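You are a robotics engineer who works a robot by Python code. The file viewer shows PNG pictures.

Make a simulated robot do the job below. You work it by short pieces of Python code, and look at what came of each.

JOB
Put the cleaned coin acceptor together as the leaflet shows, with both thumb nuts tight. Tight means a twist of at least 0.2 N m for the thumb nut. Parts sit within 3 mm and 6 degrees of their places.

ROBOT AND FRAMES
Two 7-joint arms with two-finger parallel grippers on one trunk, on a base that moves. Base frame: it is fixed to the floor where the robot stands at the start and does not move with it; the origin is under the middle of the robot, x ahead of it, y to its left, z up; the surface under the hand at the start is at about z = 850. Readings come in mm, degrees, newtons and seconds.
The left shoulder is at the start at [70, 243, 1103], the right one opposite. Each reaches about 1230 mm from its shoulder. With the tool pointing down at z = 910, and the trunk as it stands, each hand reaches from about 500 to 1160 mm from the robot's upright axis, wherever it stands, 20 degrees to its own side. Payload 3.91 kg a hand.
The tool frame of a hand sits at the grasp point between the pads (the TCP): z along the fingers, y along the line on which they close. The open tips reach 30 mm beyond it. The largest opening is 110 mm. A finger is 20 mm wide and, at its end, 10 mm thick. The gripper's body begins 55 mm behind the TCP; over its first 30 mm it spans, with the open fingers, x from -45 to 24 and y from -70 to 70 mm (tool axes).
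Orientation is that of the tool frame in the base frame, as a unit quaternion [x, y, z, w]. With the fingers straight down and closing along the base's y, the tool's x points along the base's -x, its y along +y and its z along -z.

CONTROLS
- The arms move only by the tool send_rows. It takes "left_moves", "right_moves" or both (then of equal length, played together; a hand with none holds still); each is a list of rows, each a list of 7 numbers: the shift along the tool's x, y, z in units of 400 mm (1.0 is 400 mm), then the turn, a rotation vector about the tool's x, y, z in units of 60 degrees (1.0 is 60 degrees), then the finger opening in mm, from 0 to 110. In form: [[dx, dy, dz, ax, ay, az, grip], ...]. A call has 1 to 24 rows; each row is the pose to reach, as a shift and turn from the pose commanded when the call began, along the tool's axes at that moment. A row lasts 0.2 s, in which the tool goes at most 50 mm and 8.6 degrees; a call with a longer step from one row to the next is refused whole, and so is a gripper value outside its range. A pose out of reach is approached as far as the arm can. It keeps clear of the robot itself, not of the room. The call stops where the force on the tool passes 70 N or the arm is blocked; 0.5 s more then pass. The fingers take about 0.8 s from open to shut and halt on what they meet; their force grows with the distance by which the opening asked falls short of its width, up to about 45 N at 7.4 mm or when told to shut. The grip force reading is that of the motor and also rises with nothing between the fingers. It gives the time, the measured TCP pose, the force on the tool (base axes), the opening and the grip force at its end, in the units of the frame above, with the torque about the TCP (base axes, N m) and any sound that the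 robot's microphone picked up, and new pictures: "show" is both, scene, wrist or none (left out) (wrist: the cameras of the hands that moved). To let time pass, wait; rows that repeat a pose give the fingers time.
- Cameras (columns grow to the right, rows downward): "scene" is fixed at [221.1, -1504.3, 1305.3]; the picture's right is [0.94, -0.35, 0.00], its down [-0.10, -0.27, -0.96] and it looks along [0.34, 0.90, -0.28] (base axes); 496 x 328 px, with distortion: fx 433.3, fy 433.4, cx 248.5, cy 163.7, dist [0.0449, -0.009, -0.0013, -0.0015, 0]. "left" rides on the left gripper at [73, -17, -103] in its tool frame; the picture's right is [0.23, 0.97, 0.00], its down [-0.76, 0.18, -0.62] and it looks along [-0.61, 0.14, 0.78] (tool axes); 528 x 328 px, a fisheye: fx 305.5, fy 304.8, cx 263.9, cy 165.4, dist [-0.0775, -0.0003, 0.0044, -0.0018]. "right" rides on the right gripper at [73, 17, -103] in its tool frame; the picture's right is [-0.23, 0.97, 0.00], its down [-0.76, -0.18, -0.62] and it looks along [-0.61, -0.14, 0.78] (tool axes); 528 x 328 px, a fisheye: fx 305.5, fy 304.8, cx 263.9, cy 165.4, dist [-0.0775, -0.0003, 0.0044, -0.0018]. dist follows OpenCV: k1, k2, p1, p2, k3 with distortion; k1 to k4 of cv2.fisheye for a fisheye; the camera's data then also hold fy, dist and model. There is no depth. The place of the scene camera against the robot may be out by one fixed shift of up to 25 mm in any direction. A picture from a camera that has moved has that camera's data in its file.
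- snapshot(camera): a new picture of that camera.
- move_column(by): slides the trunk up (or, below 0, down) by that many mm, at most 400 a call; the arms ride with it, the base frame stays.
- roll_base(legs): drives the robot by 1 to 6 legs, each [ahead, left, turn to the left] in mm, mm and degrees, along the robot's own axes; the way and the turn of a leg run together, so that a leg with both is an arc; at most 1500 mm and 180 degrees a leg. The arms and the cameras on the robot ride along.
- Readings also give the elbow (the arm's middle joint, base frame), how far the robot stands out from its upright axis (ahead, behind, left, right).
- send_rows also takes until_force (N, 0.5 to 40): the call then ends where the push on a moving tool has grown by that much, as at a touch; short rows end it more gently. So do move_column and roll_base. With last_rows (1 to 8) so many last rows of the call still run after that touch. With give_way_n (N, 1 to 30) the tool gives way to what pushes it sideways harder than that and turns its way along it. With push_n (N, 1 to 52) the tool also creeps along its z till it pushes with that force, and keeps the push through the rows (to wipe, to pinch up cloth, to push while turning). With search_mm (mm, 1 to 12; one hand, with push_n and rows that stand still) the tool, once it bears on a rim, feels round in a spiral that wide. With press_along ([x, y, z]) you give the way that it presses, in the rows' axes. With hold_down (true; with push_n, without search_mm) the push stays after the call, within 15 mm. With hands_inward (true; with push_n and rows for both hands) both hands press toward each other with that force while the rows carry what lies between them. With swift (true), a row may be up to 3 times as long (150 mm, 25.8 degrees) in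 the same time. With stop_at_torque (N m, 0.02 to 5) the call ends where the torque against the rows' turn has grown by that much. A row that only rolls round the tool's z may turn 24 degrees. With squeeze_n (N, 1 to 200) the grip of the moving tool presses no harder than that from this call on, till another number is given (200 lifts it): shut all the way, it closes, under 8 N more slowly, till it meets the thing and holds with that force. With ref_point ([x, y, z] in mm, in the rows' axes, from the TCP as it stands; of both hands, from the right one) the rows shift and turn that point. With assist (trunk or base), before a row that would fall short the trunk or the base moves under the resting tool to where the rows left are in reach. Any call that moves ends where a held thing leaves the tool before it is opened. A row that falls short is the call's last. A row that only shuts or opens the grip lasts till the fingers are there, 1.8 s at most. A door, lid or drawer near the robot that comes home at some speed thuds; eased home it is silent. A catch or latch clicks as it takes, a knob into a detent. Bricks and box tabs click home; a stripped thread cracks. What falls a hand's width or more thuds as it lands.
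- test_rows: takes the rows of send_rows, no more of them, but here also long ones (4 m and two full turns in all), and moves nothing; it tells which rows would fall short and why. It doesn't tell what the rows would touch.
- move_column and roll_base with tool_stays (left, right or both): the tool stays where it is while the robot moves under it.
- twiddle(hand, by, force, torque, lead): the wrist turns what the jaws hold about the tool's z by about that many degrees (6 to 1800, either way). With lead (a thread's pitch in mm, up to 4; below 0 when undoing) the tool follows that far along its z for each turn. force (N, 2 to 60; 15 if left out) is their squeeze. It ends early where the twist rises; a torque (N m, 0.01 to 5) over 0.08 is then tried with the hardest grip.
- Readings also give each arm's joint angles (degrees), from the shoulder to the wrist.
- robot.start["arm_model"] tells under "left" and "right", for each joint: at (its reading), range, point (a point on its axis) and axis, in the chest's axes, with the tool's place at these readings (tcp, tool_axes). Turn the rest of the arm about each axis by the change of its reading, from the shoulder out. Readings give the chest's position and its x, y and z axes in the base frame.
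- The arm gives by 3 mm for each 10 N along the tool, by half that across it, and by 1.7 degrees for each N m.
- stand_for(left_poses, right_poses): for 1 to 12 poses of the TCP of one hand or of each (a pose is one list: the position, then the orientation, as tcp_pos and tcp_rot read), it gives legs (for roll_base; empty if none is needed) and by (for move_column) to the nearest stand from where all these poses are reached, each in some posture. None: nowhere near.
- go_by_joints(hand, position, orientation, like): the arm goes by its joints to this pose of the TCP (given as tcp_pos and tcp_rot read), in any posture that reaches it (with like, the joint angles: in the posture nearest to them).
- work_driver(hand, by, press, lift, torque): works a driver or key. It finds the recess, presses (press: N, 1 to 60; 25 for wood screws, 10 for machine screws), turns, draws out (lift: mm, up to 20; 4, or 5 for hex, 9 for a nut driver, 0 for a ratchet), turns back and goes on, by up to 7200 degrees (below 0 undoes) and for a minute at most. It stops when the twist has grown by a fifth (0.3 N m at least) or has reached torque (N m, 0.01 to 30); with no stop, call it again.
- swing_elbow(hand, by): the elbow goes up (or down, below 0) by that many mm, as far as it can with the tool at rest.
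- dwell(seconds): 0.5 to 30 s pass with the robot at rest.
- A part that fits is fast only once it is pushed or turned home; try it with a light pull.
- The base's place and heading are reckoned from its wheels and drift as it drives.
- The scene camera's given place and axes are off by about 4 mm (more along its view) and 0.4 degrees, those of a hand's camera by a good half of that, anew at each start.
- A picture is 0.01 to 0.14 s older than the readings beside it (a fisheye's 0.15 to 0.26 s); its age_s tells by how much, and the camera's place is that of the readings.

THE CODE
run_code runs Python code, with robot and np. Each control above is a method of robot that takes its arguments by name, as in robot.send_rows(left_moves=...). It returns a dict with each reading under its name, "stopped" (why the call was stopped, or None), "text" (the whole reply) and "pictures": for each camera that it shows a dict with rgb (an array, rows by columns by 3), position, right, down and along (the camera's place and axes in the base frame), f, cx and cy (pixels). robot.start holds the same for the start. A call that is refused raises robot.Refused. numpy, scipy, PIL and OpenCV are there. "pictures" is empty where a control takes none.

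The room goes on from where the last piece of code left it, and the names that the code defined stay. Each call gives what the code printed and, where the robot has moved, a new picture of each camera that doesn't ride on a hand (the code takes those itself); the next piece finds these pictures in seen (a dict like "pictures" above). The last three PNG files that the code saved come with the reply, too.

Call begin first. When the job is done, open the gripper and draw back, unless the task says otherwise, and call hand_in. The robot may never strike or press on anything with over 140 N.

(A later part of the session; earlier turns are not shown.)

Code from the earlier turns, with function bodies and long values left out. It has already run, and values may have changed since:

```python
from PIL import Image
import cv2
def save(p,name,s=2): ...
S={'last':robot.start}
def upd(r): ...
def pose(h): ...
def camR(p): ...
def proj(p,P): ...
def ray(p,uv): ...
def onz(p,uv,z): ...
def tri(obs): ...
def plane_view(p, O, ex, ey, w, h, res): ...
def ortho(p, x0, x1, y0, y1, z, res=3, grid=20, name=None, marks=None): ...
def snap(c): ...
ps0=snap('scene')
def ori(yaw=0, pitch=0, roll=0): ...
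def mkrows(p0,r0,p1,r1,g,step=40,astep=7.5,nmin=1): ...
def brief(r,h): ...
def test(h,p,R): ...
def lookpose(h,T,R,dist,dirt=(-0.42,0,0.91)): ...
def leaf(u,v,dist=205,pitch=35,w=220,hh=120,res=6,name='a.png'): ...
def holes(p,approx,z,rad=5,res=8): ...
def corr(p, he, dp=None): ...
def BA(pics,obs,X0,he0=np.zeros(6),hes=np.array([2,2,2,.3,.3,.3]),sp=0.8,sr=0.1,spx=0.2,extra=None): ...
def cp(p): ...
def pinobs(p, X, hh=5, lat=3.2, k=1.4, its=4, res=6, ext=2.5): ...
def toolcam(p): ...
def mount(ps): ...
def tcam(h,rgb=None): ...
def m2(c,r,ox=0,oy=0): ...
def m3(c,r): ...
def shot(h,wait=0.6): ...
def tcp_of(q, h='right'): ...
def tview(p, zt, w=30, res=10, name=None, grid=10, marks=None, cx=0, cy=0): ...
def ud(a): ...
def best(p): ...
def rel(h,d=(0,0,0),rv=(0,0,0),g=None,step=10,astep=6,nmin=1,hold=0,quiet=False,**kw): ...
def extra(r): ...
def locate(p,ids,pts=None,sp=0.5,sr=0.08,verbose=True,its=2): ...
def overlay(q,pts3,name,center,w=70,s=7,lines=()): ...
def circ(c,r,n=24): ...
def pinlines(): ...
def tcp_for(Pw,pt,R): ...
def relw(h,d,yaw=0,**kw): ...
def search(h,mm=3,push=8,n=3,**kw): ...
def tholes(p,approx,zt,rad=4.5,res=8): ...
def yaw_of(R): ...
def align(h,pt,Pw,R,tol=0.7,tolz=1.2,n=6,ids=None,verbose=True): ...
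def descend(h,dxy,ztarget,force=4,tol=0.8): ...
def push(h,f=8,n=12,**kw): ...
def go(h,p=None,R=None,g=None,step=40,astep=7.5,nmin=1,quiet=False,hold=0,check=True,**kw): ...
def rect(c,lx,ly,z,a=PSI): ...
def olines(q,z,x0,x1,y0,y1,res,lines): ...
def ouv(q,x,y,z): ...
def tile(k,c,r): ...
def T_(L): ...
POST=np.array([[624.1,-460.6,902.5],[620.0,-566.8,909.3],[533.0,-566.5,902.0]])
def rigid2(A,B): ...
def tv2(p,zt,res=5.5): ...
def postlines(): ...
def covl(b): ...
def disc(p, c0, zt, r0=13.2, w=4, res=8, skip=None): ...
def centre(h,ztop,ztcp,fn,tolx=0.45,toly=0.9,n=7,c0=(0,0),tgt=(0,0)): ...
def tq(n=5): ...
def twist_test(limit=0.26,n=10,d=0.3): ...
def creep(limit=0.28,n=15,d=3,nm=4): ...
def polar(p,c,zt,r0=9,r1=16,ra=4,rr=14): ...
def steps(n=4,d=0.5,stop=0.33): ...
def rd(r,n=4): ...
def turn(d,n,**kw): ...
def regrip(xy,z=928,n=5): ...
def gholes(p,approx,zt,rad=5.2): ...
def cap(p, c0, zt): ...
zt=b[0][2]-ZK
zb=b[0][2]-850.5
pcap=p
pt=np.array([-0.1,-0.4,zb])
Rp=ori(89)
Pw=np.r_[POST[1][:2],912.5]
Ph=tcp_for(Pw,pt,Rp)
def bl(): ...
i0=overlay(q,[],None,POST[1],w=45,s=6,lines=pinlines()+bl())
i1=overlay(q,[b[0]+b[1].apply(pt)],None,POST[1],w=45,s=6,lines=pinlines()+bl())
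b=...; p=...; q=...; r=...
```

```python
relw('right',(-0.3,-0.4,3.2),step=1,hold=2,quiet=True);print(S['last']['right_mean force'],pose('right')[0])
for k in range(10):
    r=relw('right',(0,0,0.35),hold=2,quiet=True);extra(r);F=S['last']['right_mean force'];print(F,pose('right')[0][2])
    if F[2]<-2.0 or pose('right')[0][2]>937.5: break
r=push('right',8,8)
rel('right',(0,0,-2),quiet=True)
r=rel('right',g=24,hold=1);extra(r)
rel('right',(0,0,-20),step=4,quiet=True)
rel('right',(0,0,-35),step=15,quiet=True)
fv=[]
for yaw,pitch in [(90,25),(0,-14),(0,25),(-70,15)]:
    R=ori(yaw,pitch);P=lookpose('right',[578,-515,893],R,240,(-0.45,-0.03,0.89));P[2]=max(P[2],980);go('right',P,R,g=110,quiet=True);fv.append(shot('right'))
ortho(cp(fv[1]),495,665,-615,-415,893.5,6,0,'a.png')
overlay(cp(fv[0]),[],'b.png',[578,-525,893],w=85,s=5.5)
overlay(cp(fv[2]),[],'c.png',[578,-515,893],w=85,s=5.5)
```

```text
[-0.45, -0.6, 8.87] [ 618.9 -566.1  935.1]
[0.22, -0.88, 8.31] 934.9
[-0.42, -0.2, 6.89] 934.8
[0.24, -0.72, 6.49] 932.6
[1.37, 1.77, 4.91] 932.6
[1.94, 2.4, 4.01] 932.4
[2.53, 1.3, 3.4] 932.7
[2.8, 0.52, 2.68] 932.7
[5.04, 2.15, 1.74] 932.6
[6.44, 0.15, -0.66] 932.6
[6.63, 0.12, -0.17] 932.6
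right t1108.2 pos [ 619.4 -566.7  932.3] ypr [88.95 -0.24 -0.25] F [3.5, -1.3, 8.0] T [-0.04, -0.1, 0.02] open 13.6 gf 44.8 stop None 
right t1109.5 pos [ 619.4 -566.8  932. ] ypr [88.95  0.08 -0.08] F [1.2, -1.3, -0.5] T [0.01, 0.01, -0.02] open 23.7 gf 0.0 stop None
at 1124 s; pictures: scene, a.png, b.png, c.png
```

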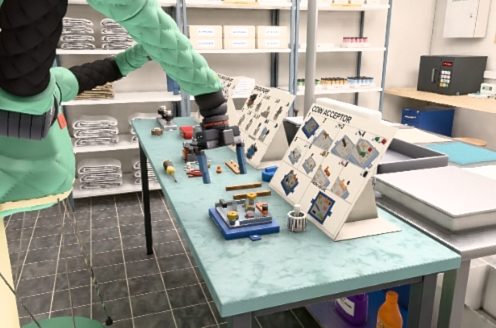

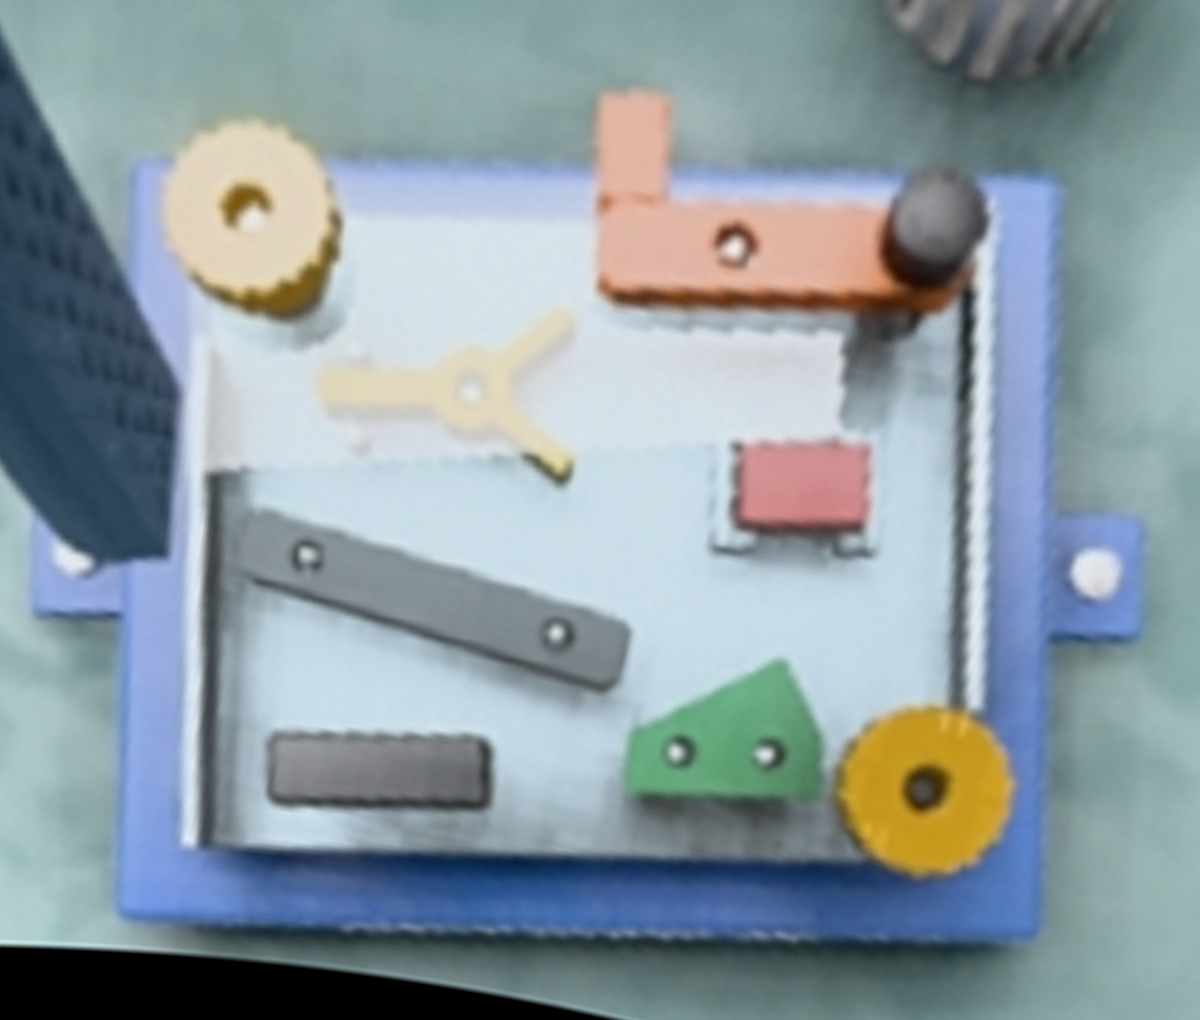

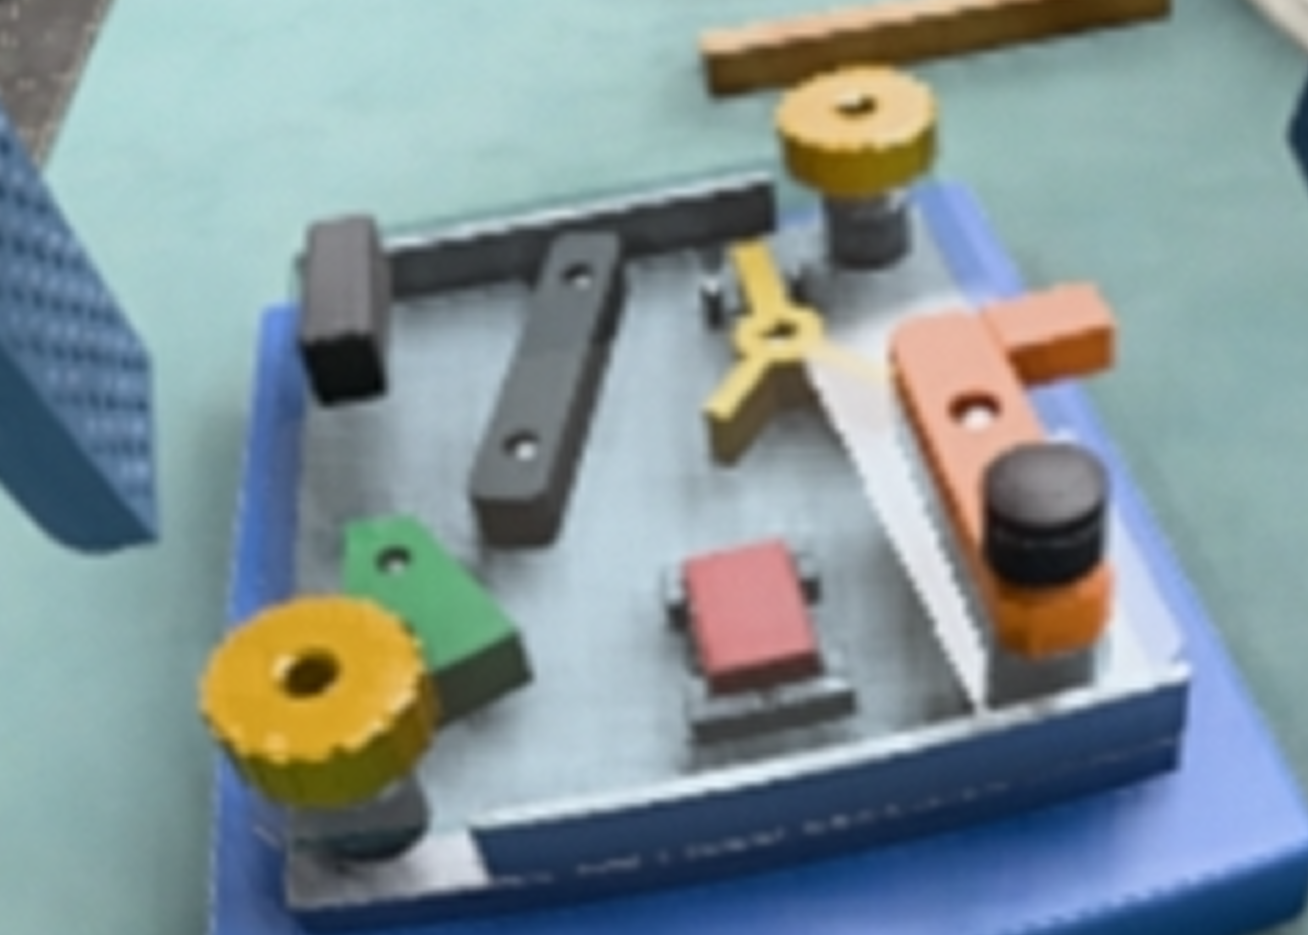

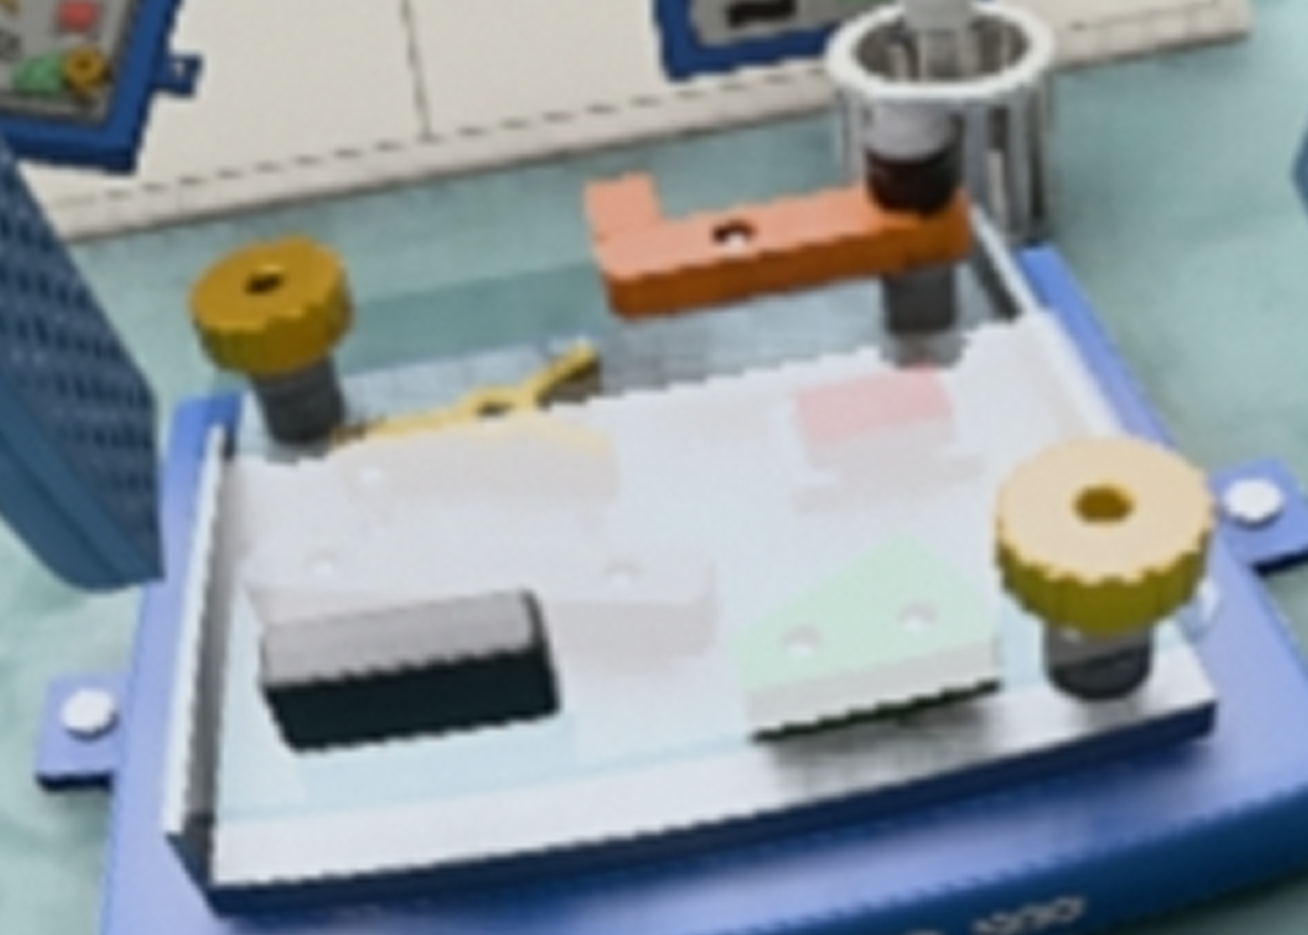

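```python
go('right',[600,-560,985],ori(0),quiet=True,g=30)
go('right',[619.7,-566.6,975],ori(89),quiet=True)
go('right',[619.7,-566.6,950],ori(89),quiet=True,step=8)
align('right',np.zeros(3),[619.7,-566.6,947],ori(89),tol=0.9,n=3,verbose=False)
rel('right',(0,0,11),step=2,until_force=3,quiet=True)
align('right',np.zeros(3),[619.7,-566.6,935.5],ori(89),tol=0.7,n=4,verbose=False)
r=rel('right',g=0,squeeze_n=25,hold=3);p0_=shot('right');print(S['last']['right_mean force'])
for k in range(8):
    r=relw('right',(0,0,0.4),hold=2,quiet=True);extra(r);F=S['last']['right_mean force'];print(F,pose('right')[0][2])
    if F[2]<-2.0: break
p1_=shot('right')
r=push('right',6,8)
rel('right',(0,0,-1.5),quiet=True)
r=rel('right',g=26,hold=1)
p2_=shot('right')
Image.fromarray(np.hstack([tview(x,22,w=20,res=12,grid=5) for x in (p0_,p1_,p2_)])).save('a.png')
```

```text
right t1140.9 pos [ 619.2 -566.6  937.6] ypr [88.7 -0.   0. ] F [2.3, 0.1, -0.7] T [0.01, -0.08, 0.04] open 13.6 gf 24.4 stop None 
[2.62, 0.34, -0.19]
[2.89, -0.22, -0.02] 937.6
[5.13, -0.95, 0.35] 937.6
[5.62, -1.67, 0.21] 937.7
[3.13, 0.09, 0.15] 937.7
[3.62, 2.81, -2.57] 937.8
right t1147.4 pos [ 619.2 -566.6  937.7] ypr [88.87  0.24 -0.08] F [1.8, 1.6, 5.0] T [0.13, 0.0, 0.0] open 13.6 gf 24.0 stop None 
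right t1149.5 pos [ 618.8 -566.6  937.5] ypr [88.87  0.24 -0.08] F [0.4, -0.4, 0.7] T [0.01, 0.03, 0.0] open 25.9 gf 0.0 stop None
at 1150 s; pictures: scene, a.png
```

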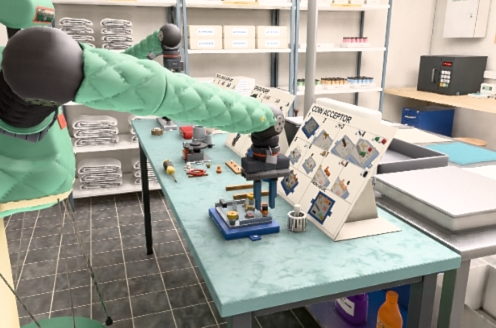

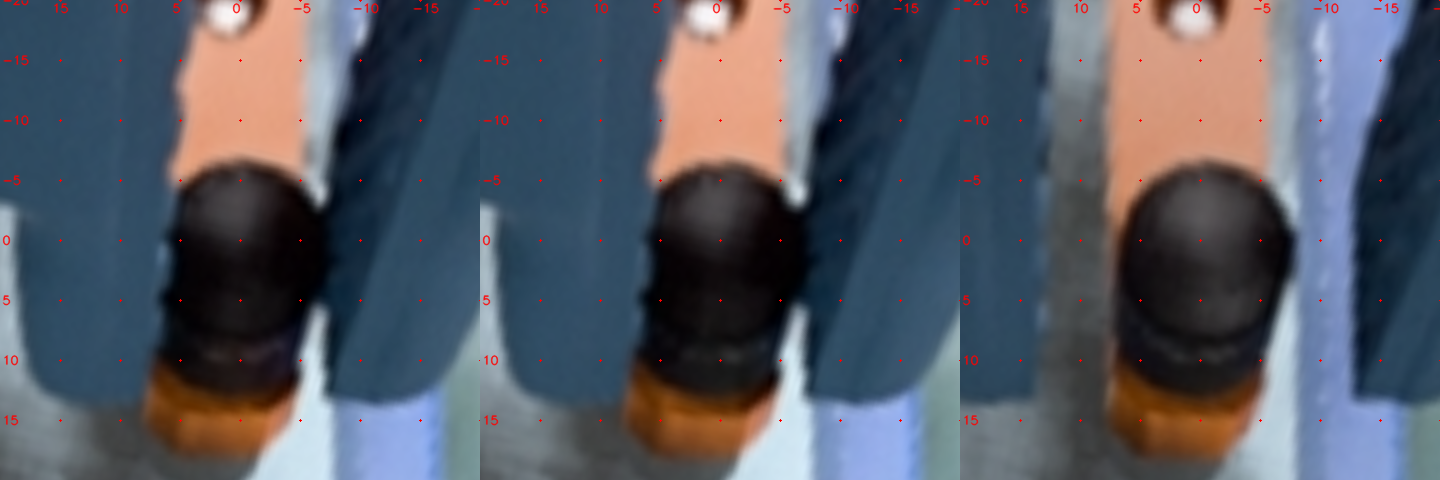

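```python
rel('right',(0,0,-20),step=4,quiet=True)
rel('right',(0,0,-40),step=15,quiet=True)
R=ori(0,-14);go('right',lookpose('right',[578,-515,893],R,250,(-0.45,-0.03,0.89)),R,g=110,quiet=True)
p=shot('right');ortho(cp(p),495,665,-615,-415,893.5,5,0,'a.png')
go('right',[470,-680,1107],ori(0),g=110)
s=snap('scene')
f=lambda x:cv2.resize(x['rgb'][90:290,130:420],None,fx=4,fy=4,interpolation=cv2.INTER_CUBIC)
Image.fromarray(np.vstack([f(ps0),f(s)])).save('b.png')
```

```text
right t1158.3 pos [ 470.2 -679.5 1105.4] ypr [-0.11  0.11  0.11] F [0.9, 0.1, -0.3] T [-0.01, 0.0, 0.01] open 109.8 gf 0.1 stop None
at 1158 s; pictures: scene, a.png, b.png
```

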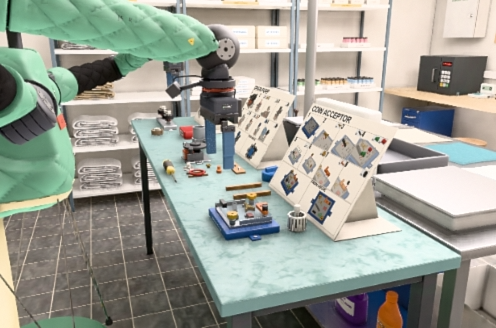

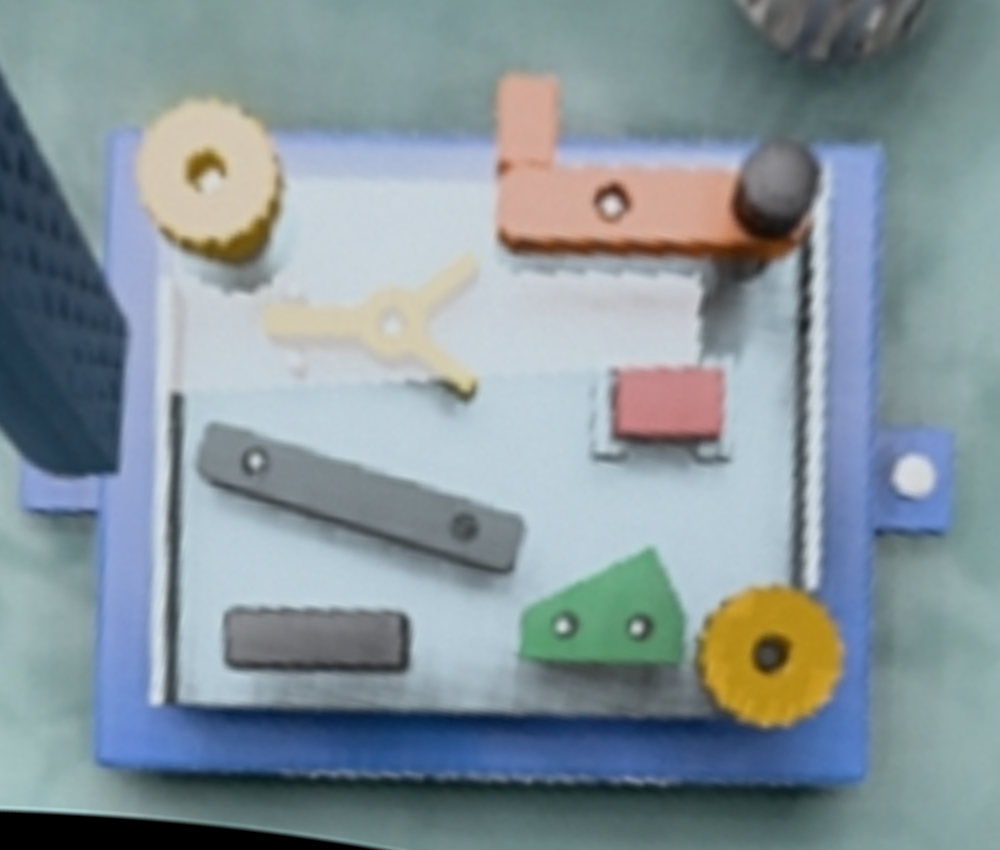

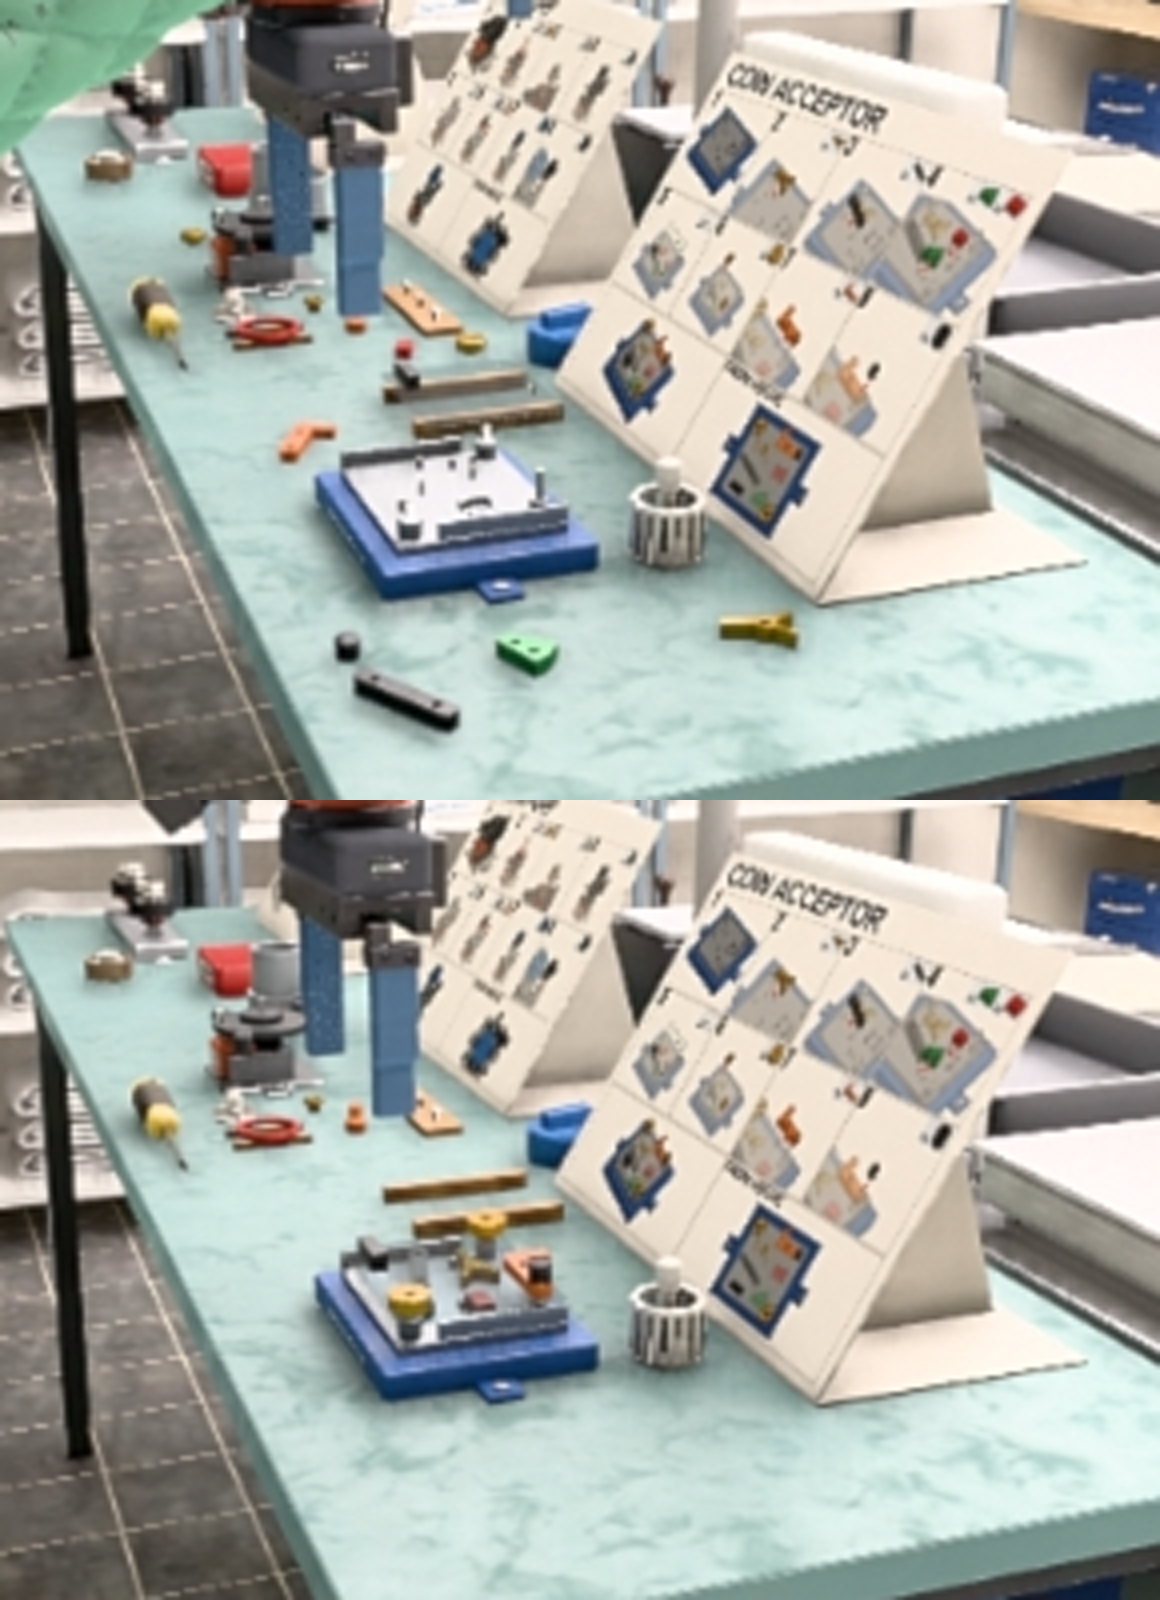

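Request:
hand_in()

```text
Handed in.
```

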